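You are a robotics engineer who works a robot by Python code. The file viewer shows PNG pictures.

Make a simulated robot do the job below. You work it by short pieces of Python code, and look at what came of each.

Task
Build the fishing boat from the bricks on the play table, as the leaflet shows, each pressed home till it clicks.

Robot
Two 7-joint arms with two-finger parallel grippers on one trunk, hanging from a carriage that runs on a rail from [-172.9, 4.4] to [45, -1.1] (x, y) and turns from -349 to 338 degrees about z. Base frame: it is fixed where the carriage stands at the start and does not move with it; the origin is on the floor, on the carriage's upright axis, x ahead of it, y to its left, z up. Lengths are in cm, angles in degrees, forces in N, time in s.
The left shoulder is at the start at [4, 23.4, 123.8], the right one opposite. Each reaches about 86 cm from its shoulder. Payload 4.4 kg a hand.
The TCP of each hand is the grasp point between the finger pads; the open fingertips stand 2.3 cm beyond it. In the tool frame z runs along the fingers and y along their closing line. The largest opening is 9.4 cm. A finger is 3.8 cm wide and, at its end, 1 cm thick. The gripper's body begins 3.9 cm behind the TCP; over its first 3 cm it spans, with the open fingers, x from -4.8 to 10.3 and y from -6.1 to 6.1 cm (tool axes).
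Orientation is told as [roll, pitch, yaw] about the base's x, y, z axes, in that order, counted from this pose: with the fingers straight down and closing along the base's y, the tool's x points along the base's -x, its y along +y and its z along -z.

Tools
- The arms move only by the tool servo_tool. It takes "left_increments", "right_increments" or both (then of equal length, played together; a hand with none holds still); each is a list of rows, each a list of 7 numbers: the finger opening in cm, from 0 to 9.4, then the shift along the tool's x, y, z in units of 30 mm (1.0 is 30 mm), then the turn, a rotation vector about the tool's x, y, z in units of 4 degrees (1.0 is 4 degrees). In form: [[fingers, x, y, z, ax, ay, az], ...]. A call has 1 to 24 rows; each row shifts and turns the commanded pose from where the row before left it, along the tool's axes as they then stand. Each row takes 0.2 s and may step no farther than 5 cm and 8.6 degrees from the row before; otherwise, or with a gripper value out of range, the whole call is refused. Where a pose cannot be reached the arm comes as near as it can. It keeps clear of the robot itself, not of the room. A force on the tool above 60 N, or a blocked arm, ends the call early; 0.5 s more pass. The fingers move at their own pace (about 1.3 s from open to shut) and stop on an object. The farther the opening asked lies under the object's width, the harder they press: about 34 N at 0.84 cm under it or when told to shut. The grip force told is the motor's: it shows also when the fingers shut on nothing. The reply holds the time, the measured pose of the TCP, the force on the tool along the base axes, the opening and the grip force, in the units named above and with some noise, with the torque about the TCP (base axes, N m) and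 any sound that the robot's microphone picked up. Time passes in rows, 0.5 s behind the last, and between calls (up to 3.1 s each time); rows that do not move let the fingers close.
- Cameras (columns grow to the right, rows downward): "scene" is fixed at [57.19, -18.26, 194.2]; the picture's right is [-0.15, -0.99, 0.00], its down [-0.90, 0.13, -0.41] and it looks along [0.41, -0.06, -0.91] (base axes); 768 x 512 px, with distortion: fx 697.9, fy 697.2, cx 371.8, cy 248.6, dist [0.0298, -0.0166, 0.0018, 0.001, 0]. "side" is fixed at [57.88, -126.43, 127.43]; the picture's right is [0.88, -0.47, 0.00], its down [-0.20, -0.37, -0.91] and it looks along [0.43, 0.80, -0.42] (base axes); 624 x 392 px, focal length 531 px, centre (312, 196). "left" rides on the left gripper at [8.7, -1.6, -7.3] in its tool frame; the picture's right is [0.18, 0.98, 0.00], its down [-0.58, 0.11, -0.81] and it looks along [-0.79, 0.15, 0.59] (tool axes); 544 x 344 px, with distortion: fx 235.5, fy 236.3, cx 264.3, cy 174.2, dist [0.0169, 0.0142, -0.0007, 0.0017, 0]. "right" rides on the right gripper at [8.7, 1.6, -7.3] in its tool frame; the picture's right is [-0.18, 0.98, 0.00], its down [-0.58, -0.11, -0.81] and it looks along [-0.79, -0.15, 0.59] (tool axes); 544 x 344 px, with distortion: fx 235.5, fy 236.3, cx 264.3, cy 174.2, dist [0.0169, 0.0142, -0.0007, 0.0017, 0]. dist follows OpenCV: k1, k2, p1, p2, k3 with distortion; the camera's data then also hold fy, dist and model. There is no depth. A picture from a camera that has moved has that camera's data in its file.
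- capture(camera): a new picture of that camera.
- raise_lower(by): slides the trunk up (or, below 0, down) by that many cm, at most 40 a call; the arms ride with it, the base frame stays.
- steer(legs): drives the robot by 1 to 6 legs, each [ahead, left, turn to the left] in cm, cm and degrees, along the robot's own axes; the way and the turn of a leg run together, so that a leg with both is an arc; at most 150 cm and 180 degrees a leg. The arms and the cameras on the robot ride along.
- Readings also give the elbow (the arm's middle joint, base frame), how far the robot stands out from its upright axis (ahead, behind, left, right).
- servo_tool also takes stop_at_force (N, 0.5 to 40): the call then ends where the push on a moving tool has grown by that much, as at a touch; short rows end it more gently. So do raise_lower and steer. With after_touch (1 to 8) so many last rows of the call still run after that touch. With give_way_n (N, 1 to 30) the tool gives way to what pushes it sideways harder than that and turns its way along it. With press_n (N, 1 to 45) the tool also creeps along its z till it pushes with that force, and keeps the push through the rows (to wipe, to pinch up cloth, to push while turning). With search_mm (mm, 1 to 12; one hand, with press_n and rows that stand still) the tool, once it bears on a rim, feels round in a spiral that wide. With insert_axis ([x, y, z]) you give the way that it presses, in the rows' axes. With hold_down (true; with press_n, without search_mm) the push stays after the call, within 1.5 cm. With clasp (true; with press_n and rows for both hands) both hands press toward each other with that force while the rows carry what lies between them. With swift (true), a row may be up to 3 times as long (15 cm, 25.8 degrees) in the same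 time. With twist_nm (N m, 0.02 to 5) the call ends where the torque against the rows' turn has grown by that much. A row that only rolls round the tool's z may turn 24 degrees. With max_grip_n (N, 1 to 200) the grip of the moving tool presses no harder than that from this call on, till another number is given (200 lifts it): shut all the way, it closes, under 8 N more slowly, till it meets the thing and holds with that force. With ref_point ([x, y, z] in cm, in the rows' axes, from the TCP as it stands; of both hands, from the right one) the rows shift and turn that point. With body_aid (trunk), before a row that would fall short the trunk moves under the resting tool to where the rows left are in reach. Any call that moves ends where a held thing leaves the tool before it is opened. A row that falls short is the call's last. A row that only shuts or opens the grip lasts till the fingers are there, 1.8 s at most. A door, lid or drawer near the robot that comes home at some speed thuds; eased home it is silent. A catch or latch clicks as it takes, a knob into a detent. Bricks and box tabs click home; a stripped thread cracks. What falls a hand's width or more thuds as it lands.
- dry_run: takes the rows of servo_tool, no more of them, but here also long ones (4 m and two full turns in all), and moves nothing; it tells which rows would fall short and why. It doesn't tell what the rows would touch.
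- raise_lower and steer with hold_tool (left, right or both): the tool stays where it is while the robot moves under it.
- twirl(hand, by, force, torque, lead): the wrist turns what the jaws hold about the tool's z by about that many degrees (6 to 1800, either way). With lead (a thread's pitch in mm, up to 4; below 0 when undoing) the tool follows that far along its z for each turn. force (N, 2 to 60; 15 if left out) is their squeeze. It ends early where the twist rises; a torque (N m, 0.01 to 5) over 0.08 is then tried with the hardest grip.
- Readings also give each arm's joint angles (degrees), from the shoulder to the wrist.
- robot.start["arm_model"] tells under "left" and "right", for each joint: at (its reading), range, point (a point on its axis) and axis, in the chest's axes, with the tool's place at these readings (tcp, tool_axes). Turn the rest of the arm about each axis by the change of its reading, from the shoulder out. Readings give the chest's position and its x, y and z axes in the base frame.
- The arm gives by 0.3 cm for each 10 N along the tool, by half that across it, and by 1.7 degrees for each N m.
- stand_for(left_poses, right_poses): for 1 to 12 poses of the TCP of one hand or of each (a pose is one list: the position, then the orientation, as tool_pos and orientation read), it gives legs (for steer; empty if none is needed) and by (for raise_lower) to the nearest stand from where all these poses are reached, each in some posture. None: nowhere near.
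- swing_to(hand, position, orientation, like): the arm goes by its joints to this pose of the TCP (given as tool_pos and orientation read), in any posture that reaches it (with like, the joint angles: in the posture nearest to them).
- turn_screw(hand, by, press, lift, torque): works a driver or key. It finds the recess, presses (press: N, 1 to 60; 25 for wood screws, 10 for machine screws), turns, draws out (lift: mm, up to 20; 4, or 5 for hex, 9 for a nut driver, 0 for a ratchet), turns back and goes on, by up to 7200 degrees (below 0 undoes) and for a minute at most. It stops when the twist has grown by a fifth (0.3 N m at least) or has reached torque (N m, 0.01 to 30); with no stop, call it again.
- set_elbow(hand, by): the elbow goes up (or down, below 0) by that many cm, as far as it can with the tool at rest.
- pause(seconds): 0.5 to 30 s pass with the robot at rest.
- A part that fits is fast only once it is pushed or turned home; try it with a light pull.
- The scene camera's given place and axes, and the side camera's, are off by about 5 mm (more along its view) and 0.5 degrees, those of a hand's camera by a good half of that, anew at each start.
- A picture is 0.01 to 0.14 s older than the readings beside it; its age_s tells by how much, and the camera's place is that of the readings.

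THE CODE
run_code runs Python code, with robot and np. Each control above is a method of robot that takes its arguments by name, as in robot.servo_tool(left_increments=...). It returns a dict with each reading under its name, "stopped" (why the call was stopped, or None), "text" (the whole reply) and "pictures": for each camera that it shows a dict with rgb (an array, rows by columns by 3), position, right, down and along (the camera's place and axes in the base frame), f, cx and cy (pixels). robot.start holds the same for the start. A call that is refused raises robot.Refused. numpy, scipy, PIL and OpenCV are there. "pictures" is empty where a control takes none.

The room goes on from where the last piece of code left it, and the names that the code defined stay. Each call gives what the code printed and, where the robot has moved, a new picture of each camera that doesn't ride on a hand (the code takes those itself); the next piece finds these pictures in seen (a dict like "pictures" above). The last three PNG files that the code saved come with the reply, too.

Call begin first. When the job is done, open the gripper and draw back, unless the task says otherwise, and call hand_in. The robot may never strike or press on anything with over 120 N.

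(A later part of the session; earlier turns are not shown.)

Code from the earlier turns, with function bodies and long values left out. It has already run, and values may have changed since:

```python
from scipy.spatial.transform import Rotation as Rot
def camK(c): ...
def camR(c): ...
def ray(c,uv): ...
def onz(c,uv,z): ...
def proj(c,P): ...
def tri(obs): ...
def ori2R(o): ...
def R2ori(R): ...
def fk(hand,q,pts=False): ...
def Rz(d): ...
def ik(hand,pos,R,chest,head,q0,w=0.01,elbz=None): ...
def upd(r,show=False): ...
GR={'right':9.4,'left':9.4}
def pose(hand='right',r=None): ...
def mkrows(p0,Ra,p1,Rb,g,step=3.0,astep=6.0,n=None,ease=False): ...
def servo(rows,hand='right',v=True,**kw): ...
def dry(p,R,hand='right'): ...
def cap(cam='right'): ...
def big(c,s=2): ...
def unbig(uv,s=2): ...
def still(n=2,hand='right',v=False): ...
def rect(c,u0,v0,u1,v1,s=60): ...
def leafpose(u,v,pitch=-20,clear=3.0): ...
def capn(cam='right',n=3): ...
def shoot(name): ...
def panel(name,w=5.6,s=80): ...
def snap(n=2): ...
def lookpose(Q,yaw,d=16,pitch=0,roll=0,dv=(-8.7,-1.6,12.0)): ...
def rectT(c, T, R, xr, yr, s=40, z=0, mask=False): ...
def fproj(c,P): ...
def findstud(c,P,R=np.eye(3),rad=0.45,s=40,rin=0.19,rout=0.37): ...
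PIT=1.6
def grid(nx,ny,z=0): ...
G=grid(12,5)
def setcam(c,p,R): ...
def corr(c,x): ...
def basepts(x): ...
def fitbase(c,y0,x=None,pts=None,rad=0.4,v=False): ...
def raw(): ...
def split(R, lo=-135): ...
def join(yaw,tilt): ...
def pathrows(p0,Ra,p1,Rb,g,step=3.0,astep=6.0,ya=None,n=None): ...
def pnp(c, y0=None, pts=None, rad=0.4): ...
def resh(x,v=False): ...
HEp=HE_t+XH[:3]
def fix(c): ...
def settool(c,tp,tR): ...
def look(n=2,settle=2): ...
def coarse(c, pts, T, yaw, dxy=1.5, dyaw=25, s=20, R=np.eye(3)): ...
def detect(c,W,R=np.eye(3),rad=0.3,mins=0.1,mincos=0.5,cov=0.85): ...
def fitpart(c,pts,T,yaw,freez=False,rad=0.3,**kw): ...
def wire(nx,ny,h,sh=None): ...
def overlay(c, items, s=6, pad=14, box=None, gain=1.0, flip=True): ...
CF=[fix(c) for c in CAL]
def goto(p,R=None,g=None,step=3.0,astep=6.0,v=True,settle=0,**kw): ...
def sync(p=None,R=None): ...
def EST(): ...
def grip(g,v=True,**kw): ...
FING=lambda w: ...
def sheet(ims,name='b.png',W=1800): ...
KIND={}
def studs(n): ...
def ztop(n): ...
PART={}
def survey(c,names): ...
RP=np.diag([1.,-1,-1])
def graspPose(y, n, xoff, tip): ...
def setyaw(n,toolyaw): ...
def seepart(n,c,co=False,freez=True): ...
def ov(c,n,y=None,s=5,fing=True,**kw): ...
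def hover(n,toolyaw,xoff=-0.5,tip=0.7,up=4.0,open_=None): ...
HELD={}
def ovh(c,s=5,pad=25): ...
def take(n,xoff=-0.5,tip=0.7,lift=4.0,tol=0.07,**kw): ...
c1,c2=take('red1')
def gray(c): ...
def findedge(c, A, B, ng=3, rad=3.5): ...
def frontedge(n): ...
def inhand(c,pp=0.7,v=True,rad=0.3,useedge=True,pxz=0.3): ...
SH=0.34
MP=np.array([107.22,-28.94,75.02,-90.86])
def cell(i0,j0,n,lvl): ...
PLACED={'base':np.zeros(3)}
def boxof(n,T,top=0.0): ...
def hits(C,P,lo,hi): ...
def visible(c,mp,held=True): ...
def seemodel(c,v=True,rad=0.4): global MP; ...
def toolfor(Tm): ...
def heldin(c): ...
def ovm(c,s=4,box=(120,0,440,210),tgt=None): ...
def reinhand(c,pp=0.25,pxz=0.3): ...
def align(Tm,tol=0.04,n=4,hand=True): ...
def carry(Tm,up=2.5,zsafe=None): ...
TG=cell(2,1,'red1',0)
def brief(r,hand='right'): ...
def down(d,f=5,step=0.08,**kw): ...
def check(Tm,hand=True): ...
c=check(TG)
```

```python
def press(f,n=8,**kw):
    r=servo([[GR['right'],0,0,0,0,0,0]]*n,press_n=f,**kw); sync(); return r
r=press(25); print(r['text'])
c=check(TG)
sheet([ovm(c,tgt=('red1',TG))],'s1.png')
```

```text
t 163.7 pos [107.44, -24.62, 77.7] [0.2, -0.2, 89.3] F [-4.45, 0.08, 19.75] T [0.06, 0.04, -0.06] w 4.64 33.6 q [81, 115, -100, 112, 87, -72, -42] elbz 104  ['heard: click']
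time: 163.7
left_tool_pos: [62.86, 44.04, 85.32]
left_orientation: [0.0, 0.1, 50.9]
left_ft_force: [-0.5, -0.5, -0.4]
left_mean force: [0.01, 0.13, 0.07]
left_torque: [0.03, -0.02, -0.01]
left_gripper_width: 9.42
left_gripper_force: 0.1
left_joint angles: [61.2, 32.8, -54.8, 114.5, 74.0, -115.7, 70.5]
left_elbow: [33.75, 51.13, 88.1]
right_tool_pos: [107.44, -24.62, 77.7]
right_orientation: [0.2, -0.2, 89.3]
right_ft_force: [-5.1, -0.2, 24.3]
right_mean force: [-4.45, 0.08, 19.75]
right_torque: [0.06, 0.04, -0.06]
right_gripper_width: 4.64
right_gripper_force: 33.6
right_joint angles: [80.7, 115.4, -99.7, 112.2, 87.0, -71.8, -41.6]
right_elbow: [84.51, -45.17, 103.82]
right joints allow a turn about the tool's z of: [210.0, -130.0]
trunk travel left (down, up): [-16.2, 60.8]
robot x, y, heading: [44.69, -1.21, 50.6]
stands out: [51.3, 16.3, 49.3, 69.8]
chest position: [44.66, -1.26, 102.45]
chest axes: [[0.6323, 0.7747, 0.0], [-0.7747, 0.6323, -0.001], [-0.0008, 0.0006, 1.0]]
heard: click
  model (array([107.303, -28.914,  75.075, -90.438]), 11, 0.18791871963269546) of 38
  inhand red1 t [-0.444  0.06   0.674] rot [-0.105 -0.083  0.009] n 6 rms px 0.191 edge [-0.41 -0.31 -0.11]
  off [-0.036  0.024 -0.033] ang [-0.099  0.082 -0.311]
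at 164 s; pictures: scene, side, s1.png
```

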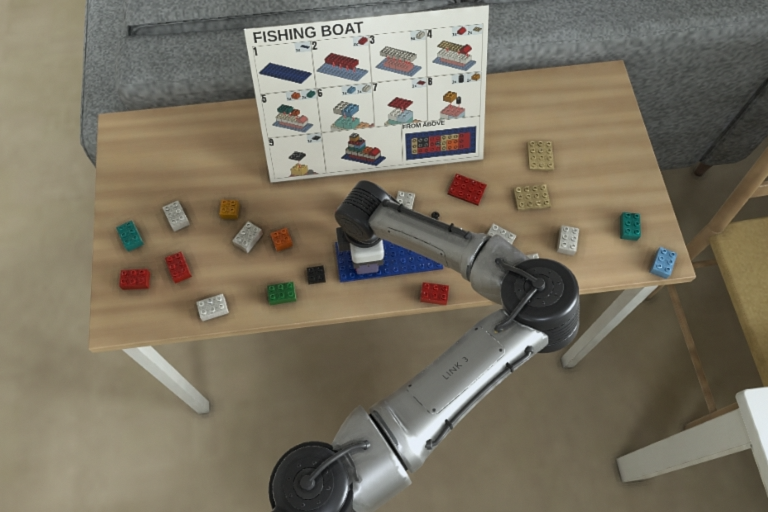

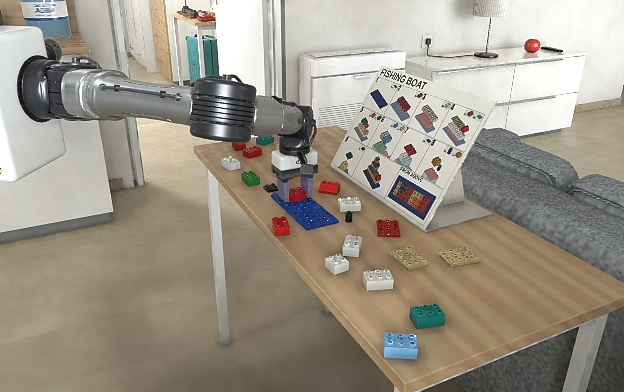

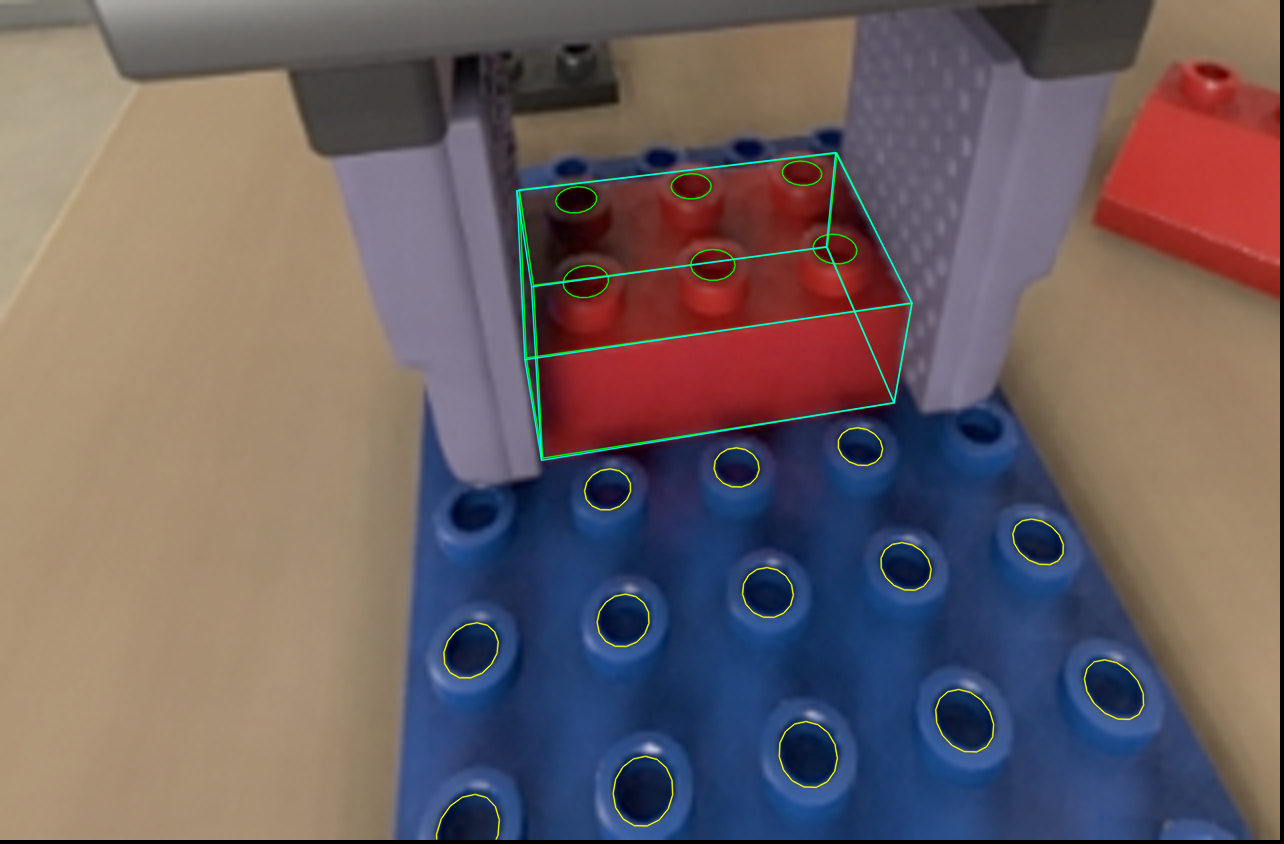

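```python
def release(Tm,up=4.0,extra=1.6):
    n=HELD['n']; w=KIND[n][1]*PIT
    r=upd(robot.pause(seconds=0.5)); F=r['right_mean force']
    if abs(F[2])>4: print('  still pushing',F); servo([[GR['right'],0,0,-0.03*F[2]/3,0,0,0]],v=False)
    grip(w+extra,v=False); sync(); PLACED[n]=np.array(Tm); HELD['n']=None
    p0,Ra=EST(); goto(p0+[0,0,up],join(split(Ra)[0],np.zeros(3)),step=1.5)
    c=look(); sync(c['TP'],c['TR'])
    P=PLACED.pop(n); PLACED[n]=P
    seemodel(c); Rm=Rz(MP[3])
    f=fitpart(c,studs(n),MP[:3]+Rm@P,MP[3],freez=len(studs(n))>=4)
    if f: print('  placed',n,'error',Rm.T@(f[0][:3]-MP[:3])-P,round(f[0][3]-MP[3],2),f[1:])
    return c
def travel(p,R,g=None,z=None):
    p0,Ra=EST(); top=max(T[2] for T in PLACED.values())+MP[2]
    z=max(p[2],top+5.5,81.0) if z is None else z
    if p0[2]<z-0.3: goto([p0[0],p0[1],z],Ra,v=False)
    goto([p[0],p[1],z],R,g=g)
    if z>p[2]+0.1: goto(p,R,step=1.5,v=False)
def hover(n,toolyaw,xoff=-0.5,tip=0.7,up=4.0,open_=None):
    y=setyaw(n,toolyaw); g=KIND[n][1]*PIT+2.0 if open_ is None else open_
    p,R=graspPose(y,n,xoff,tip)
    travel(p+[0,0,up],R,g=g)
    c=look(); sync(c['TP'],c['TR']); seepart(n,c,co=True); return c
c=release(TG); a=ovm(c,s=3)
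c=hover('red4',0)
sheet([a,ov(c,'red4',pad=60,s=3)],'s1.png')
```

```text
still pushing [-5.21, 0.21, 24.27]
t 167.7 pos [107.26, -24.6, 81.52] [0.1, 0.1, 89.3] F [0.3, -0.6, 0.2] T [0.0, 0.01, 0.05] w 6.45 0.0 q [80, 117, -93, 114, 90, -78, -42] elbz 105  
  model (array([107.148, -28.97 ,  75.114, -90.553]), 23, 0.13249000283624413) of 54
  placed red1 error [-0.018  0.008 -0.016] 0.02 (6, 0.03830823732395596)
t 173.1 pos [97.95, -35.68, 82.36] [0.1, 0.0, -15.9] F [0.2, 0.0, 0.4] T [0.01, -0.03, -0.03] w 6.85 0.1 q [81, 140, -96, 121, 90, -76, 48] elbz 106  
  see red4 (array([ 98.41 , -35.765,  76.322, 163.578]), 6, 0.10239769286625368)
at 174 s; pictures: scene, side, s1.png
```

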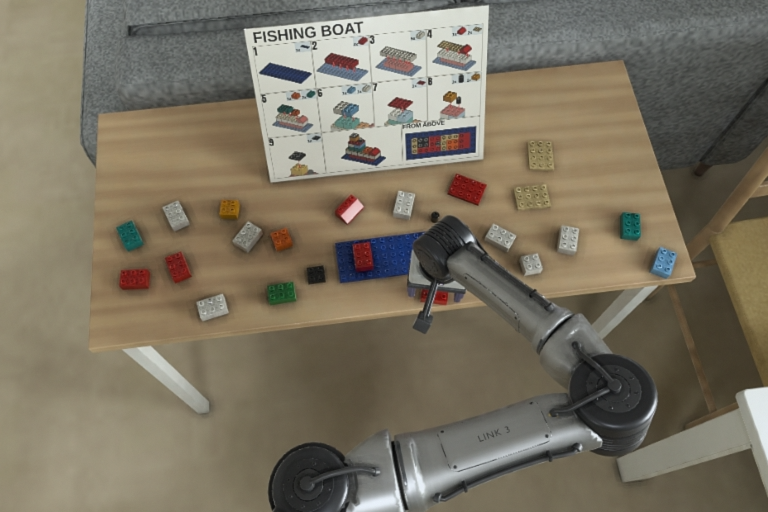

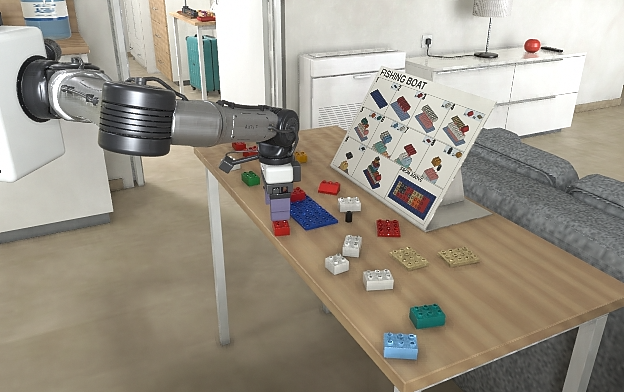

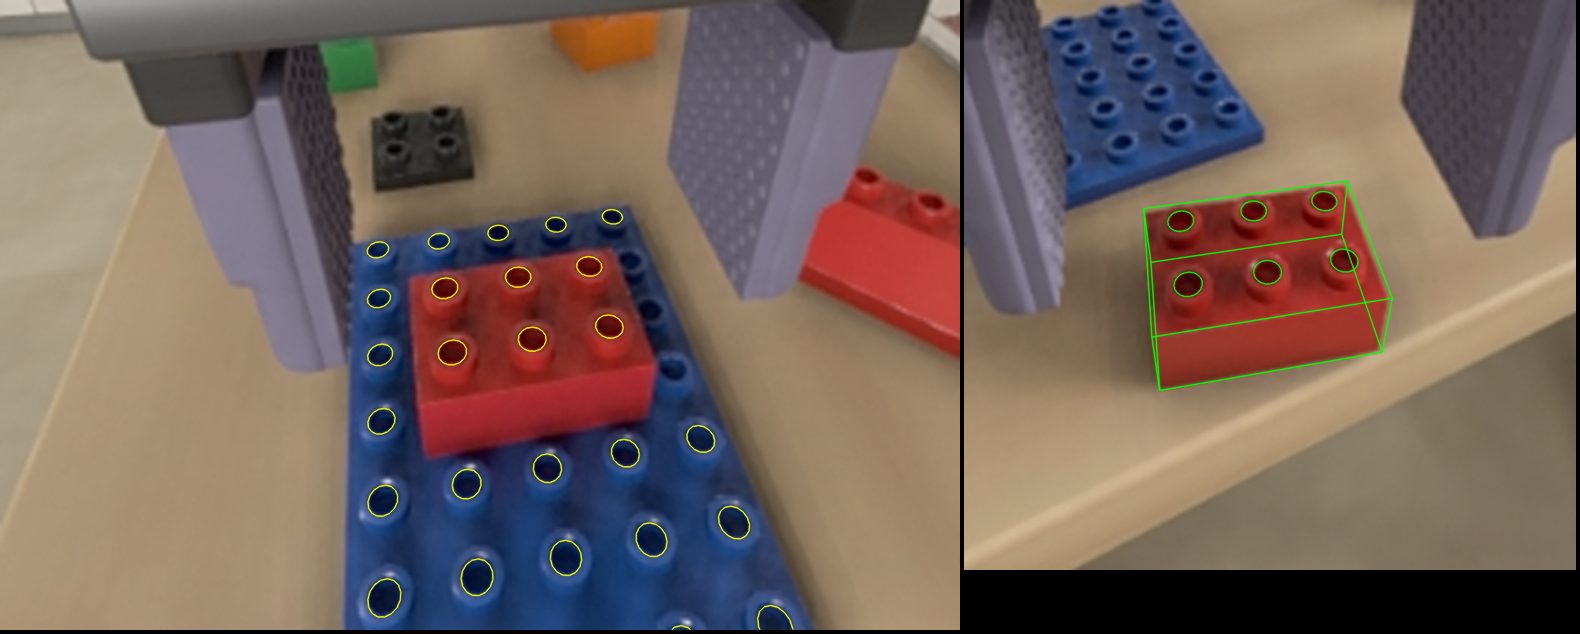

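```python
def take(n,xoff=-0.5,tip=0.7,lift=4.0,tol=0.1,gap=0.8,**kw):
    p,R=graspPose(PART[n],n,xoff,tip); w=KIND[n][1]*PIT
    goto(p+[0,0,0.3],R,step=1.5,v=False)
    for i in range(4):
        c=look(); sync(c['TP'],c['TR']); y0=PART[n].copy(); f=seepart(n,c)
        PART[n][3]=y0[3] if abs(PART[n][3]-y0[3])<1.0 else PART[n][3]
        p,R=graspPose(PART[n],n,xoff,tip); e=p-c['TP']; print('  err',e)
        if (np.abs(e).max()<tol and i>0) or i==3: break
        goto(p,R,g=w+gap,v=False)
    Rrel=c['TR'].T@Rz(PART[n][3]); pitch=Rot.from_matrix(Rrel@RP).as_rotvec()[1]
    HELD.update(n=n,t=c['TR'].T@(PART[n][:3]-c['TP']),R=Rot.from_rotvec([0,pitch,0]).as_matrix()@RP); print('  before',HELD['t'],round(np.degrees(pitch),2))
    r=grip(0,**kw)
    p0,Ra=EST(); goto(p0+[0,0,lift],Ra,step=1.0,v=False)
    c2=look(); sync(c2['TP'],c2['TR']); reinhand(c2); print('  width',c2['w'])
    return c,c2
def approach(TG,side=(0.2,0,0),z1=0.75):
    carry(TG+np.array(side),up=2.9)
    align(TG+side+np.array([0,0,2.9]),tol=0.12,n=2)
    r=goto(*toolfor(TG+side+np.array([0,0,z1])),step=0.3,stop_at_force=4)
    if r['stopped']: return None
    return align(TG+[0,0,z1],hand=False)
c1,c2=take('red4')
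TG=cell(4,1,'red4',0)
c=approach(TG)
if c is None: c=check(TG)
sheet([ovh(c2,3,30),ovm(c,tgt=('red4',TG),s=3)],'s1.png')
```

```text
see red4 (array([ 98.526, -35.847,  76.341, 164.08 ]), 6, 0.2414863638199368)
  err [-0.088  0.021 -0.396]
  see red4 (array([ 98.494, -35.818,  76.394, 163.879]), 6, 0.3019376229030019)
  err [0.045 0.021 0.007]
  before [-0.536  0.038  0.733] 0.04
t 178.7 pos [97.94, -35.72, 77.08] [-0.3, -0.1, -16.4] F [0.05, -0.07, -0.07] T [0.02, -0.01, 0.0] w 4.63 33.9 q [83, 137, -106, 120, 84, -70, 50] elbz 105  
  inhand red4 t [-0.501  0.04   0.705] rot [-0.275 -0.186 -0.18 ] n 6 rms px 0.251 edge [-0.12 -0.12 -0.22]
  width 4.63
t 185.2 pos [107.31, -28.04, 82.46] [0.2, 0.1, 89.2] F [0.0, 0.0, -0.2] T [-0.03, -0.01, 0.0] w 4.63 34.0 q [80, 121, -92, 111, 91, -79, -48] elbz 105  
  model (array([107.177, -28.896,  75.004, -90.553]), 14, 0.1228719177373708) of 34
  inhand red4 t [-0.509  0.051  0.739] rot [-0.357  0.049  0.147] n 6 rms px 0.214 edge [-0.5 -0.3 -0.2]
  off [-0.032  0.081  0.055] ang [-0.135 -0.076 -0.41 ]
  model (array([107.04 , -28.895,  75.122, -90.562]), 15, 0.1570676392864153) of 34
  off [0.065 0.054 0.055] ang [-0.07   0.377  0.01 ]
t 189.6 pos [107.02, -28.0, 78.29] [0.1, 0.1, 89.5] F [0.1, 0.3, -0.6] T [0.0, 0.01, -0.01] w 4.63 33.8 q [79, 120, -97, 111, 89, -73, -48] elbz 105  
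  model (array([107.12 , -28.855,  75.061, -90.472]), 11, 0.20380952782994163) of 28
  off [ 0.191 -0.056 -0.147] ang [-0.161 -0.146 -0.022]
  model (array([107.127, -28.947,  75.063, -90.56 ]), 15, 0.19251615679968656) of 33
  off [-0.024 -0.147  0.042] ang [ 0.329 -0.18   0.104]
  model (array([107.114, -28.922,  75.146, -90.557]), 15, 0.18579317156647696) of 33
  off [-0.003  0.06   0.034] ang [-0.175 -0.154  0.115]
  model (array([107.151, -28.906,  74.98 , -90.554]), 14, 0.20620873084596905) of 33
  off [ 0.013  0.061 -0.058] ang [-0.084  0.373  0.129]
at 193 s; pictures: scene, side, s1.png
```

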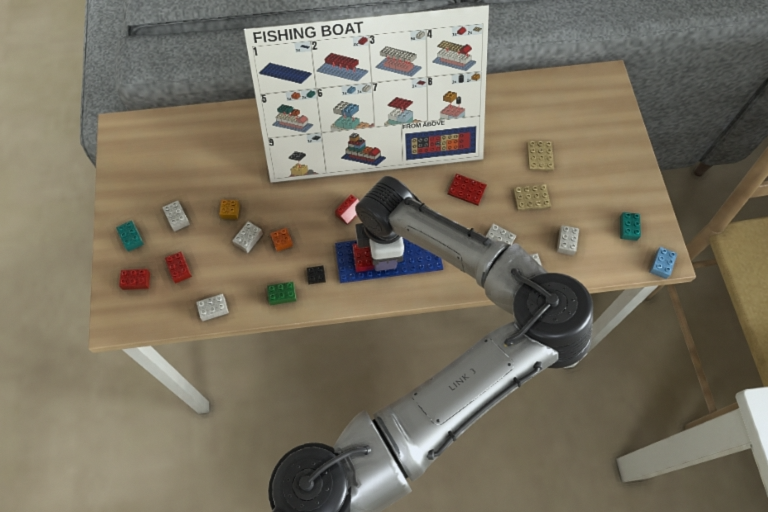

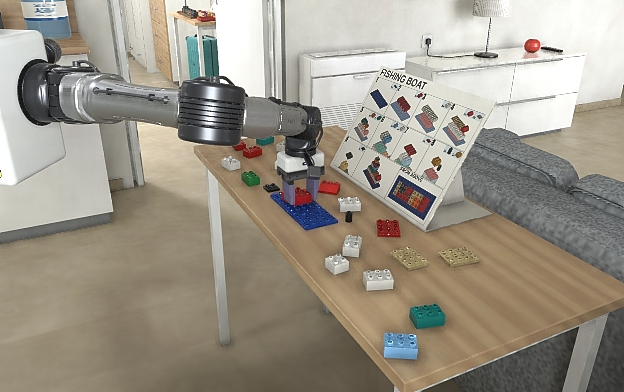

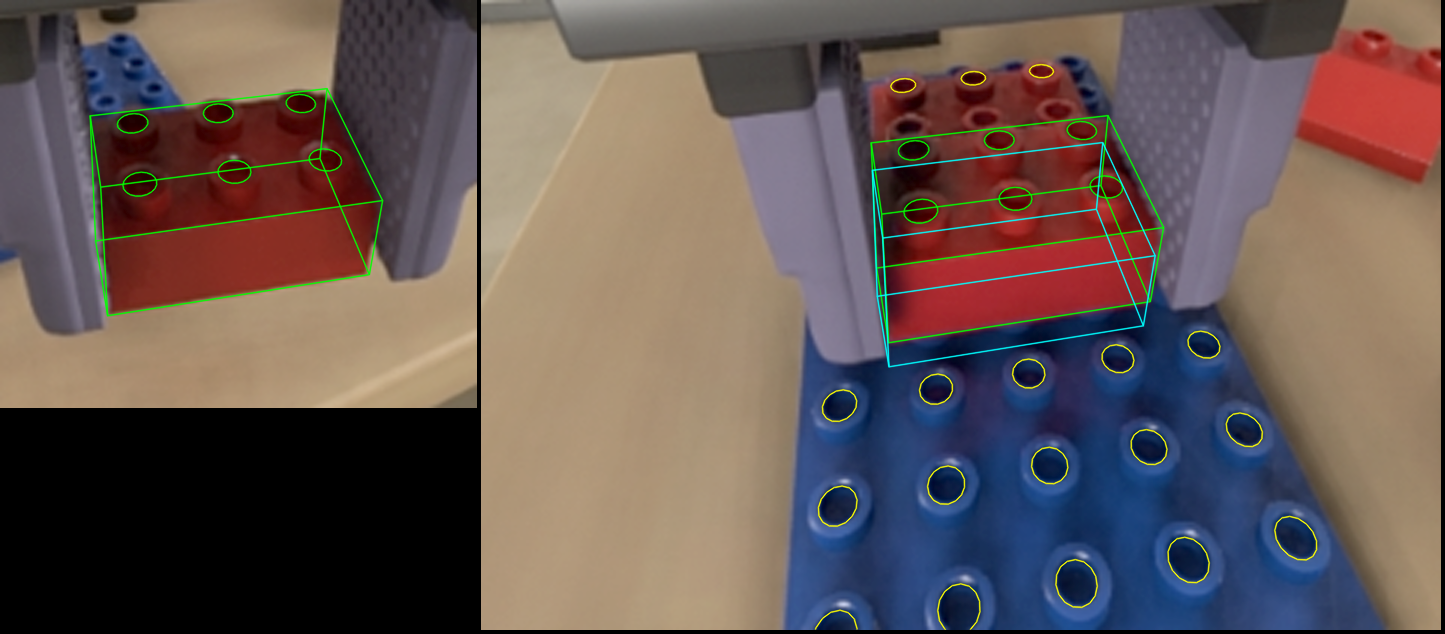

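```python
def align(Tm,tol=0.05,n=4,hand=True,atol=0.45):
    for i in range(n):
        c=look(); sync(c['TP'],c['TR']); seemodel(c,v=False)
        if hand and i==0: reinhand(c)
        T,a=heldin(c); e=T-Tm; print('  off',e,'ang',a)
        if (np.abs(e[:2]).max()<tol and abs(e[2])<0.12 and np.abs(a).max()<atol) or i==n-1: break
        if np.abs(a).max()>=atol: goto(*toolfor(Tm),step=0.7,v=False)
        else: goto(c['TP']-Rz(MP[3])@e*(0.85 if np.abs(e).max()<0.3 else 1),c['TR'],step=0.7,v=False)
    return c
def seat(TG,f=25,d=1.2,hand=True):
    r=down(d,4)
    c=check(TG,hand); T,a=heldin(c); e=T-TG
    if np.abs(e[:2]).max()>0.12 or e[2]>0.42: print('  NOT PRESSED'); return c,False
    r=press(f); ok='click' in r['text']
    c=check(TG,hand); T,a=heldin(c)
    return c,ok and abs(T[2]-TG[2])<0.1
c,ok=seat(TG); a=ovm(c,tgt=('red4',TG),s=3); print(ok)
if ok:
    c=release(TG); sheet([a,ovm(c,s=3)],'s1.png')
else: sheet([a],'s1.png')
```

```text
t 194.9 pos [107.29, -27.94, 78.13] [0.1, -0.4, 89.7] F [-1.4, 0.2, 0.3] T [0.01, 0.01, 0.01] w 4.63 34.0 q [79, 119, -98, 110, 90, -72, -48] elbz 104 STOP stopped in row 7 (right hand): the force on the tool changed by as much as was asked; the commanded pose now l 
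  model (array([107.127, -28.897,  75.053, -90.415]), 11, 0.1804473773423194) of 28
  inhand red4 t [-0.522  0.051  0.752] rot [-0.358  0.08   0.128] n 6 rms px 0.186 edge [-0.5 -0.4 -0.2]
  off [0.085 0.128 0.392] ang [-0.137  0.357  0.003]
  NOT PRESSED
False
at 195 s; pictures: scene, side, s1.png
```

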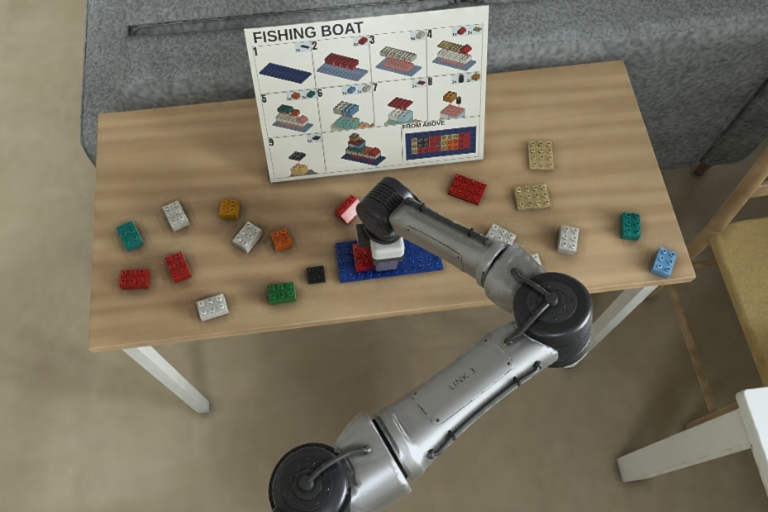

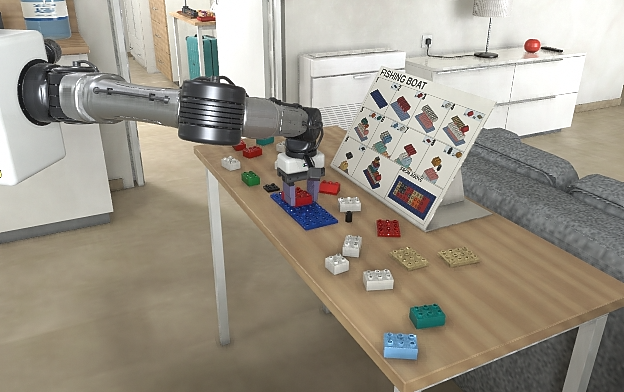

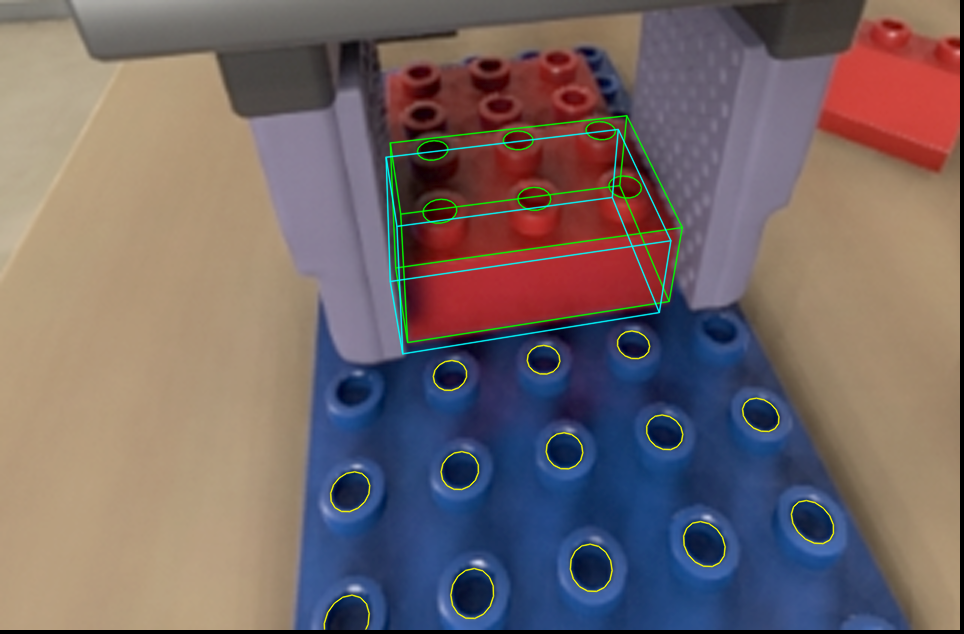

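```python
def seat(TG,f=25,d=1.2,hand=True,first=True,tol=0.075):
    for i in range(4):
        if first or i>0: r=down(d if i==0 else 0.7,4)
        c=check(TG,hand and i==0); T,a=heldin(c); e=T-TG
        if e[2]>0.55: print('  TOO HIGH'); return c,False
        if np.abs(e[:2]).max()<tol or (e[2]<0.3 and np.abs(e[:2]).max()<0.12): break
        if i==3: print('  NOT PRESSED'); return c,False
        goto(c['TP']+[0,0,0.15],c['TR'],v=False,settle=1)
        c=align(TG+[0,0,e[2]+0.12],hand=False,tol=0.04,n=3)
    r=press(f); ok='click' in r['text']
    c=check(TG,hand); T,a=heldin(c)
    return c,ok and abs(T[2]-TG[2])<0.12
def finish(TG,**kw):
    n=HELD['n']; c,ok=seat(TG,**kw); a=ovm(c,tgt=(n,TG),s=3); print('OK' if ok else 'NOT OK')
    if ok:
        c=release(TG); sheet([a,ovm(c,s=3)],'s1.png',W=2000)
    else: sheet([a],'s1.png')
    return ok
finish(TG,first=False)
```

```text
model (array([107.126, -28.897,  75.053, -90.402]), 11, 0.18348813734621908) of 28
  inhand red4 t [-0.519  0.052  0.75 ] rot [-0.356  0.071  0.135] n 6 rms px 0.189 edge [-0.51 -0.31 -0.22]
  off [0.087 0.129 0.394] ang [-0.137  0.357 -0.01 ]
  off [0.065 0.082 0.011] ang [-0.129  0.349  0.002]
  off [-0.039  0.001  0.012] ang [-0.126  0.31  -0.036]
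t 198.7 pos [107.28, -28.06, 78.03] [0.1, -0.5, 89.6] F [0.3, -0.3, 0.6] T [0.05, 0.01, -0.02] w 4.63 33.9 q [79, 119, -98, 111, 90, -72, -48] elbz 104 STOP stopped in row 6 (right hand): the force on the tool changed by as much as was asked; the commanded pose now l 
  model (array([107.134, -29.054,  75.056, -90.285]), 11, 0.17844033092144126) of 28
  off [-0.01   0.038  0.298] ang [-0.094  0.395 -0.157]
t 200.4 pos [107.23, -27.9, 77.6] [-0.2, -0.6, 89.6] F [-5.84, 0.75, 19.99] T [0.0, -0.05, 0.02] w 4.63 33.8 q [79, 119, -98, 111, 89, -71, -48] elbz 105  ['heard: click']
  model (array([107.215, -28.954,  74.989, -90.379]), 14, 0.19041328903292867) of 31
  inhand red4 t [-0.537  0.053  0.761] rot [-0.334  0.029  0.061] n 6 rms px 0.164 edge [-0.32 -0.22 -0.12]
  off [-0.021  0.026 -0.027] ang [ 0.158  0.551 -0.063]
OK
  still pushing [-6.93, 1.2, 24.69]
t 203.9 pos [107.2, -27.93, 81.62] [0.1, 0.2, 89.4] F [0.3, -0.2, 0.2] T [-0.02, -0.02, -0.01] w 6.42 0.1 q [78, 120, -93, 112, 91, -75, -48] elbz 106  
  model (array([107.262, -29.033,  75.083, -90.491]), 28, 0.14993791204931642) of 49
  placed red4 error [0.021 0.01  0.032] -0.02 (6, 0.046584539607100496)
at 204 s; pictures: scene, side, s1.png
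```

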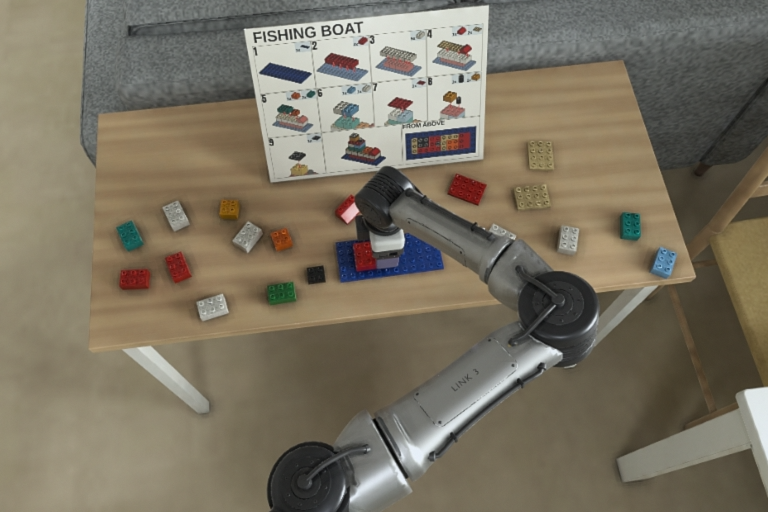

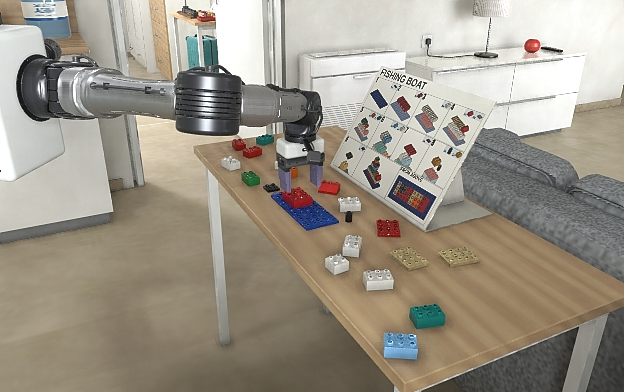

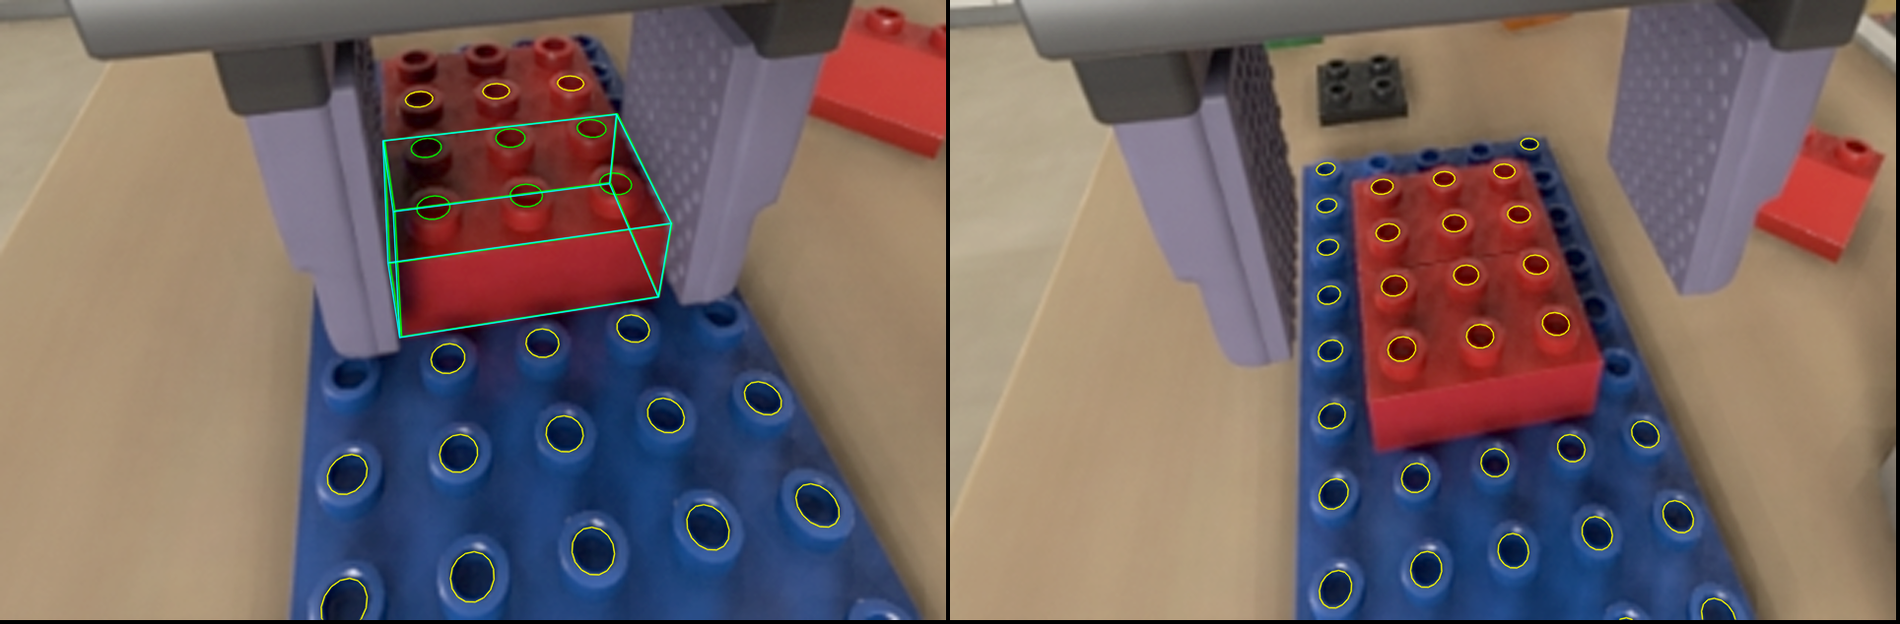

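```python
def approach(TG,side=(0.2,0,0),z1=0.58,up=2.9):
    carry(TG+np.array(side),up=up)
    align(TG+side+np.array([0,0,up]),tol=0.12,n=2,atol=0.3)
    r=goto(*toolfor(TG+side+np.array([0,0,z1+0.1])),step=0.3,stop_at_force=4)
    if r['stopped']: return None
    return align(TG+[0,0,z1],hand=False)
def dopart(n,toolyaw,TG,xoff=-0.5,tip=0.7,side=(0.2,0,0),f=25,up=2.9):
    c=hover(n,toolyaw,xoff,tip)
    c1,c2=take(n,xoff,tip); sheet([ov(c,n,pad=50,s=3),ovh(c2,3,30)],'s0.png')
    if abs(c2['w']-(KIND[n][1]*PIT-0.15))>0.15: print('BAD GRIP'); return False
    c=approach(TG,side,up=up)
    if c is None:
        c=check(TG); sheet([ovm(c,tgt=(n,TG),s=3)],'s1.png'); return False
    return finish(TG,f=f)
TG=cell(6,1,'red2',0)
dopart('red2',100,TG)
```

```text
t 208.7 pos [110.56, 9.14, 82.58] [0.2, 0.0, 106.3] F [0.4, 0.3, -0.5] T [0.03, 0.01, -0.03] w 6.82 0.1 q [79, 70, -83, 99, 86, -88, -27] elbz 100  
  see red2 (array([110.475,   9.634,  76.385, 286.328]), 6, 0.055522947836807036)
  see red2 (array([110.471,   9.645,  76.308, 286.321]), 6, 0.10543754854372095)
  err [-0.136 -0.161 -0.34 ]
  see red2 (array([110.54 ,   9.749,  76.336, 286.055]), 6, 0.14403534391607734)
  err [-0.     0.049 -0.071]
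  before [-0.551 -0.009  0.809] -0.23
t 215.3 pos [110.68, 9.16, 77.13] [-0.3, 0.2, 106.4] F [0.15, -0.3, 0.02] T [0.02, -0.02, 0.02] w 4.64 34.1 q [75, 69, -86, 97, 83, -81, -27] elbz 99  
  inhand red2 t [-0.55   0.048  0.798] rot [-0.369 -0.348  0.011] n 6 rms px 0.208 edge [-0.3  -0.2  -0.09]
  width 4.64
t 221.1 pos [107.22, -31.2, 82.5] [0.0, 0.0, 89.8] F [0.5, 0.1, -0.2] T [-0.01, 0.03, -0.02] w 4.64 33.5 q [77, 123, -93, 109, 92, -75, -54] elbz 107  
  inhand red2 t [-0.504  0.053  0.771] rot [-0.334 -0.204  0.005] n 6 rms px 0.194 edge [-0.48 -0.38 -0.28]
  off [-0.13  -0.019 -0.022] ang [-0.04   0.254  0.293]
  off [ 0.014  0.061 -0.013] ang [-0.011  0.131  0.294]
t 225.6 pos [107.31, -31.4, 78.45] [0.2, 0.0, 89.5] F [0.9, -0.2, 0.0] T [0.04, -0.01, -0.02] w 4.64 34.6 q [77, 122, -99, 108, 91, -69, -53] elbz 106  
  off [ 0.305 -0.024  0.08 ] ang [-0.063  0.199 -0.366]
  off [ 0.064  0.002 -0.033] ang [-0.097  0.208 -0.345]
  off [-0.042 -0.092 -0.051] ang [-0.073  0.199 -0.171]
  off [-0.027  0.006  0.041] ang [-0.007  0.2   -0.24 ]
t 231.2 pos [107.39, -31.16, 78.15] [0.1, 0.0, 89.3] F [0.5, 0.2, -0.5] T [-0.03, 0.0, -0.03] w 4.64 33.6 q [77, 121, -99, 107, 90, -69, -53] elbz 106 STOP stopped in row 7 (right hand): the force on the tool changed by as much as was asked; the commanded pose now l 
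  model (array([107.311, -28.994,  75.156, -90.309]), 12, 0.16236539743384754) of 19
  inhand red2 t [-0.511  0.054  0.778] rot [-0.257 -0.214  0.042] n 6 rms px 0.167 edge [-0.41 -0.3  -0.3 ]
  off [-0.012  0.041  0.303] ang [-0.063  0.252 -0.408]
t 232.9 pos [107.43, -31.21, 77.77] [-0.2, -0.1, 89.4] F [-5.1, 0.99, 19.24] T [0.01, 0.05, 0.02] w 4.64 33.4 q [77, 121, -100, 108, 90, -68, -52] elbz 106  ['heard: click']
  model (array([107.341, -29.066,  75.084, -90.487]), 14, 0.21655029634468098) of 21
  inhand red2 t [-0.523  0.055  0.786] rot [-0.232 -0.278 -0.   ] n 6 rms px 0.13 edge [-0.3  -0.2  -0.11]
  off [-0.017  0.015 -0.024] ang [ 0.177  0.33  -0.182]
OK
  still pushing [-6.1, 1.2, 24.24]
t 236.8 pos [107.35, -31.17, 81.65] [0.0, 0.0, 89.4] F [-0.2, 0.6, -0.5] T [0.0, 0.01, 0.0] w 6.44 0.1 q [75, 123, -93, 109, 93, -73, -53] elbz 107  
  model (array([107.374, -29.062,  75.07 , -90.446]), 35, 0.15174103672089778) of 46
  placed red2 error [0.015 0.007 0.019] 0.06 (6, 0.06936628040583312)
at 237 s; pictures: scene, side, s0.png, s1.png
```

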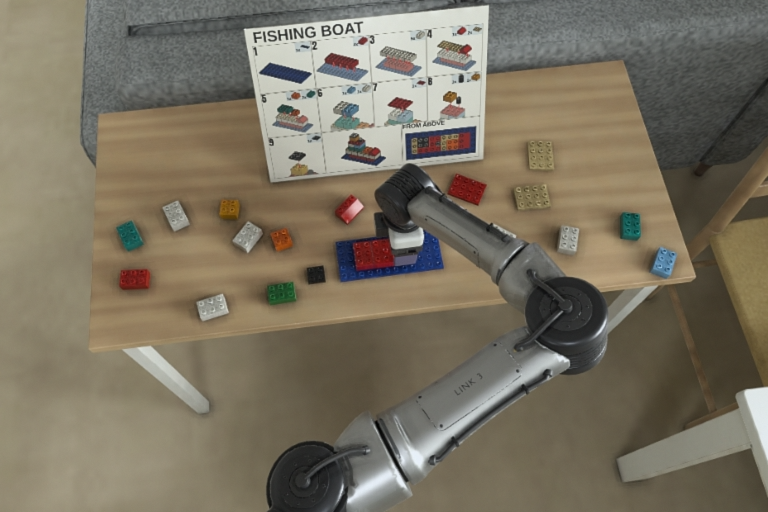

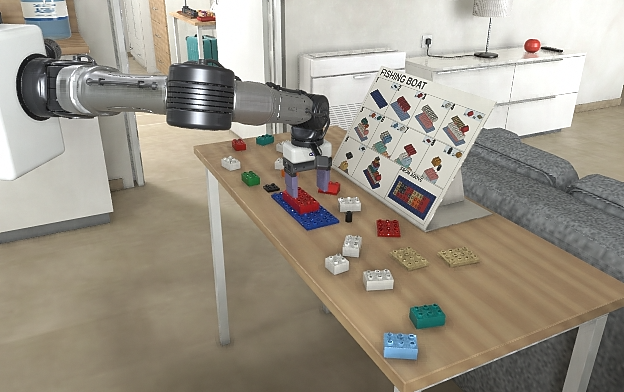

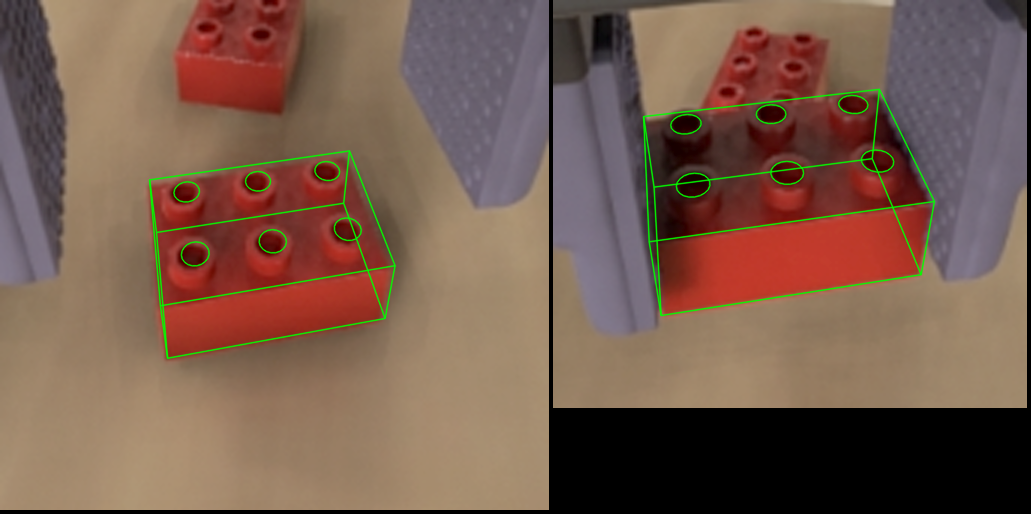

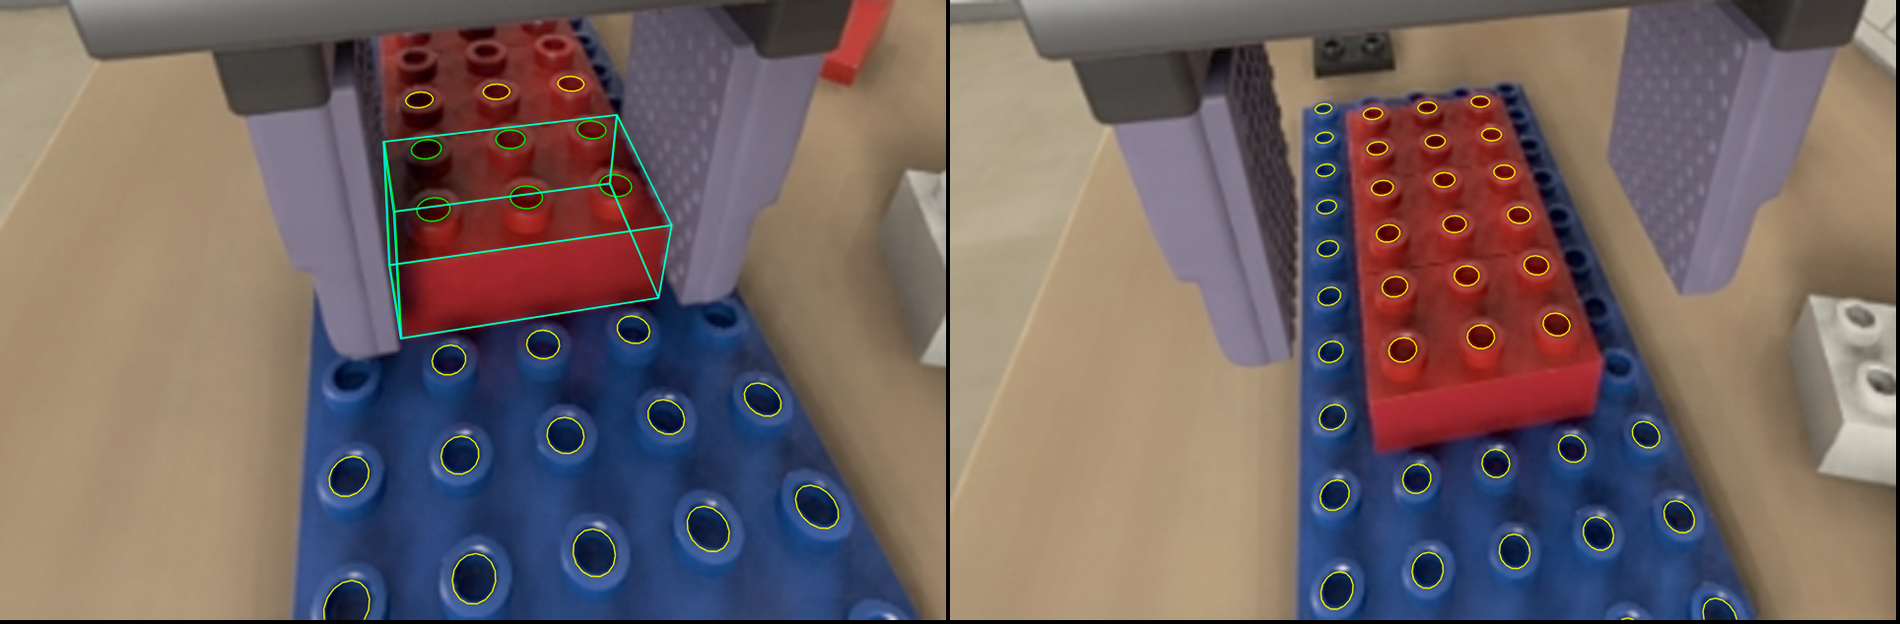

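```python
TG=cell(8,1,'red3',0)
dopart('red3',0,TG)
```

```text
t 241.7 pos [108.64, 17.44, 82.36] [-0.2, 0.2, -2.8] F [-0.1, -0.6, 0.5] T [-0.02, 0.0, 0.01] w 6.86 0.1 q [78, 58, -80, 92, 84, -90, 88] elbz 99  
  see red3 (array([109.39 ,  17.619,  76.281, 174.607]), 6, 0.08679974842033282)
  see red3 (array([109.373,  17.478,  76.36 , 174.605]), 6, 0.1611784374075481)
  err [-0.083  0.004 -0.319]
  see red3 (array([109.402,  17.569,  76.349, 174.717]), 6, 0.20771081530169488)
  err [ 0.052 -0.045 -0.121]
  see red3 (array([109.299,  17.503,  76.392, 174.59 ]), 6, 0.25106005356308697)
  err [-0.031 -0.037  0.076]
  before [-0.473 -0.041  0.663] -0.07
t 248.5 pos [108.92, 17.52, 76.97] [0.2, 0.0, -5.5] F [0.23, 0.31, 0.22] T [-0.02, 0.0, -0.02] w 4.64 33.9 q [74, 57, -83, 90, 82, -84, 89] elbz 97  
  inhand red3 t [-0.417  0.042  0.64 ] rot [-0.02 -0.32 -0.42] n 6 rms px 0.302 edge [-0.12 -0.22 -0.22]
  width 4.64
t 255.2 pos [107.14, -34.71, 82.77] [0.3, 0.2, 89.7] F [0.3, -0.5, 0.0] T [0.01, 0.02, -0.01] w 4.64 33.9 q [74, 126, -91, 106, 95, -75, -60] elbz 107  
  inhand red3 t [-0.413  0.06   0.659] rot [-0.089 -0.083 -0.071] n 6 rms px 0.243 edge [-0.47 -0.37 -0.27]
  off [ 0.139 -0.022 -0.02 ] ang [-0.357 -0.124  0.159]
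  off [-0.072 -0.025 -0.033] ang [ 0.278 -0.203  0.127]
t 259.6 pos [107.47, -34.35, 78.59] [-0.3, -0.3, 89.1] F [0.7, -0.3, -0.3] T [0.02, -0.01, 0.0] w 4.64 34.1 q [75, 124, -98, 105, 93, -68, -58] elbz 107  
  off [0.04  0.091 0.275] ang [ 0.215  0.325 -0.318]
  off [ 0.119 -0.126  0.069] ang [ 0.23   0.283 -0.492]
  off [-0.001  0.071  0.054] ang [-0.372 -0.171  0.137]
  off [ 0.004  0.054 -0.06 ] ang [-0.304 -0.178  0.044]
t 265.0 pos [107.45, -34.36, 78.05] [0.4, 0.2, 89.6] F [-0.3, 0.0, 0.3] T [-0.04, 0.0, 0.02] w 4.64 34.2 q [74, 123, -98, 104, 93, -68, -58] elbz 107 STOP stopped in row 6 (right hand): the force on the tool changed by as much as was asked; the commanded pose now l 
  model (array([107.318, -29.137,  75.056, -90.313]), 8, 0.14989096154516143) of 8
  inhand red3 t [-0.42   0.059  0.666] rot [-0.062 -0.07  -0.042] n 6 rms px 0.229 edge [-0.48 -0.38 -0.28]
  off [-0.044  0.028  0.291] ang [-0.394 -0.169 -0.063]
t 266.8 pos [107.51, -34.15, 77.56] [0.3, 0.0, 89.7] F [-4.93, 1.22, 19.54] T [0.11, 0.1, 0.04] w 4.64 34.0 q [74, 123, -99, 104, 93, -67, -58] elbz 107  ['heard: click']
  model (array([107.41 , -28.932,  74.981, -90.388]), 11, 0.16788600406311813) of 11
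  inhand red3 t [-0.429  0.062  0.669] rot [-0.029 -0.114 -0.068] n 6 rms px 0.204 edge [-0.38 -0.28 -0.18]
  off [-0.041  0.018 -0.037] ang [-0.353  0.059  0.024]
OK
  still pushing [-6.15, 1.85, 26.9]
t 270.4 pos [107.43, -34.21, 81.48] [0.2, 0.0, 89.8] F [-0.4, 0.0, 0.4] T [0.0, -0.01, 0.01] w 6.41 0.1 q [73, 125, -92, 106, 95, -72, -59] elbz 108  
  model (array([107.396, -28.998,  75.064, -90.118]), 39, 0.14930559734039167) of 40
  placed red3 error [-0.001  0.008  0.014] 0.01 (6, 0.045724526489939715)
at 271 s; pictures: scene, side, s0.png, s1.png
```

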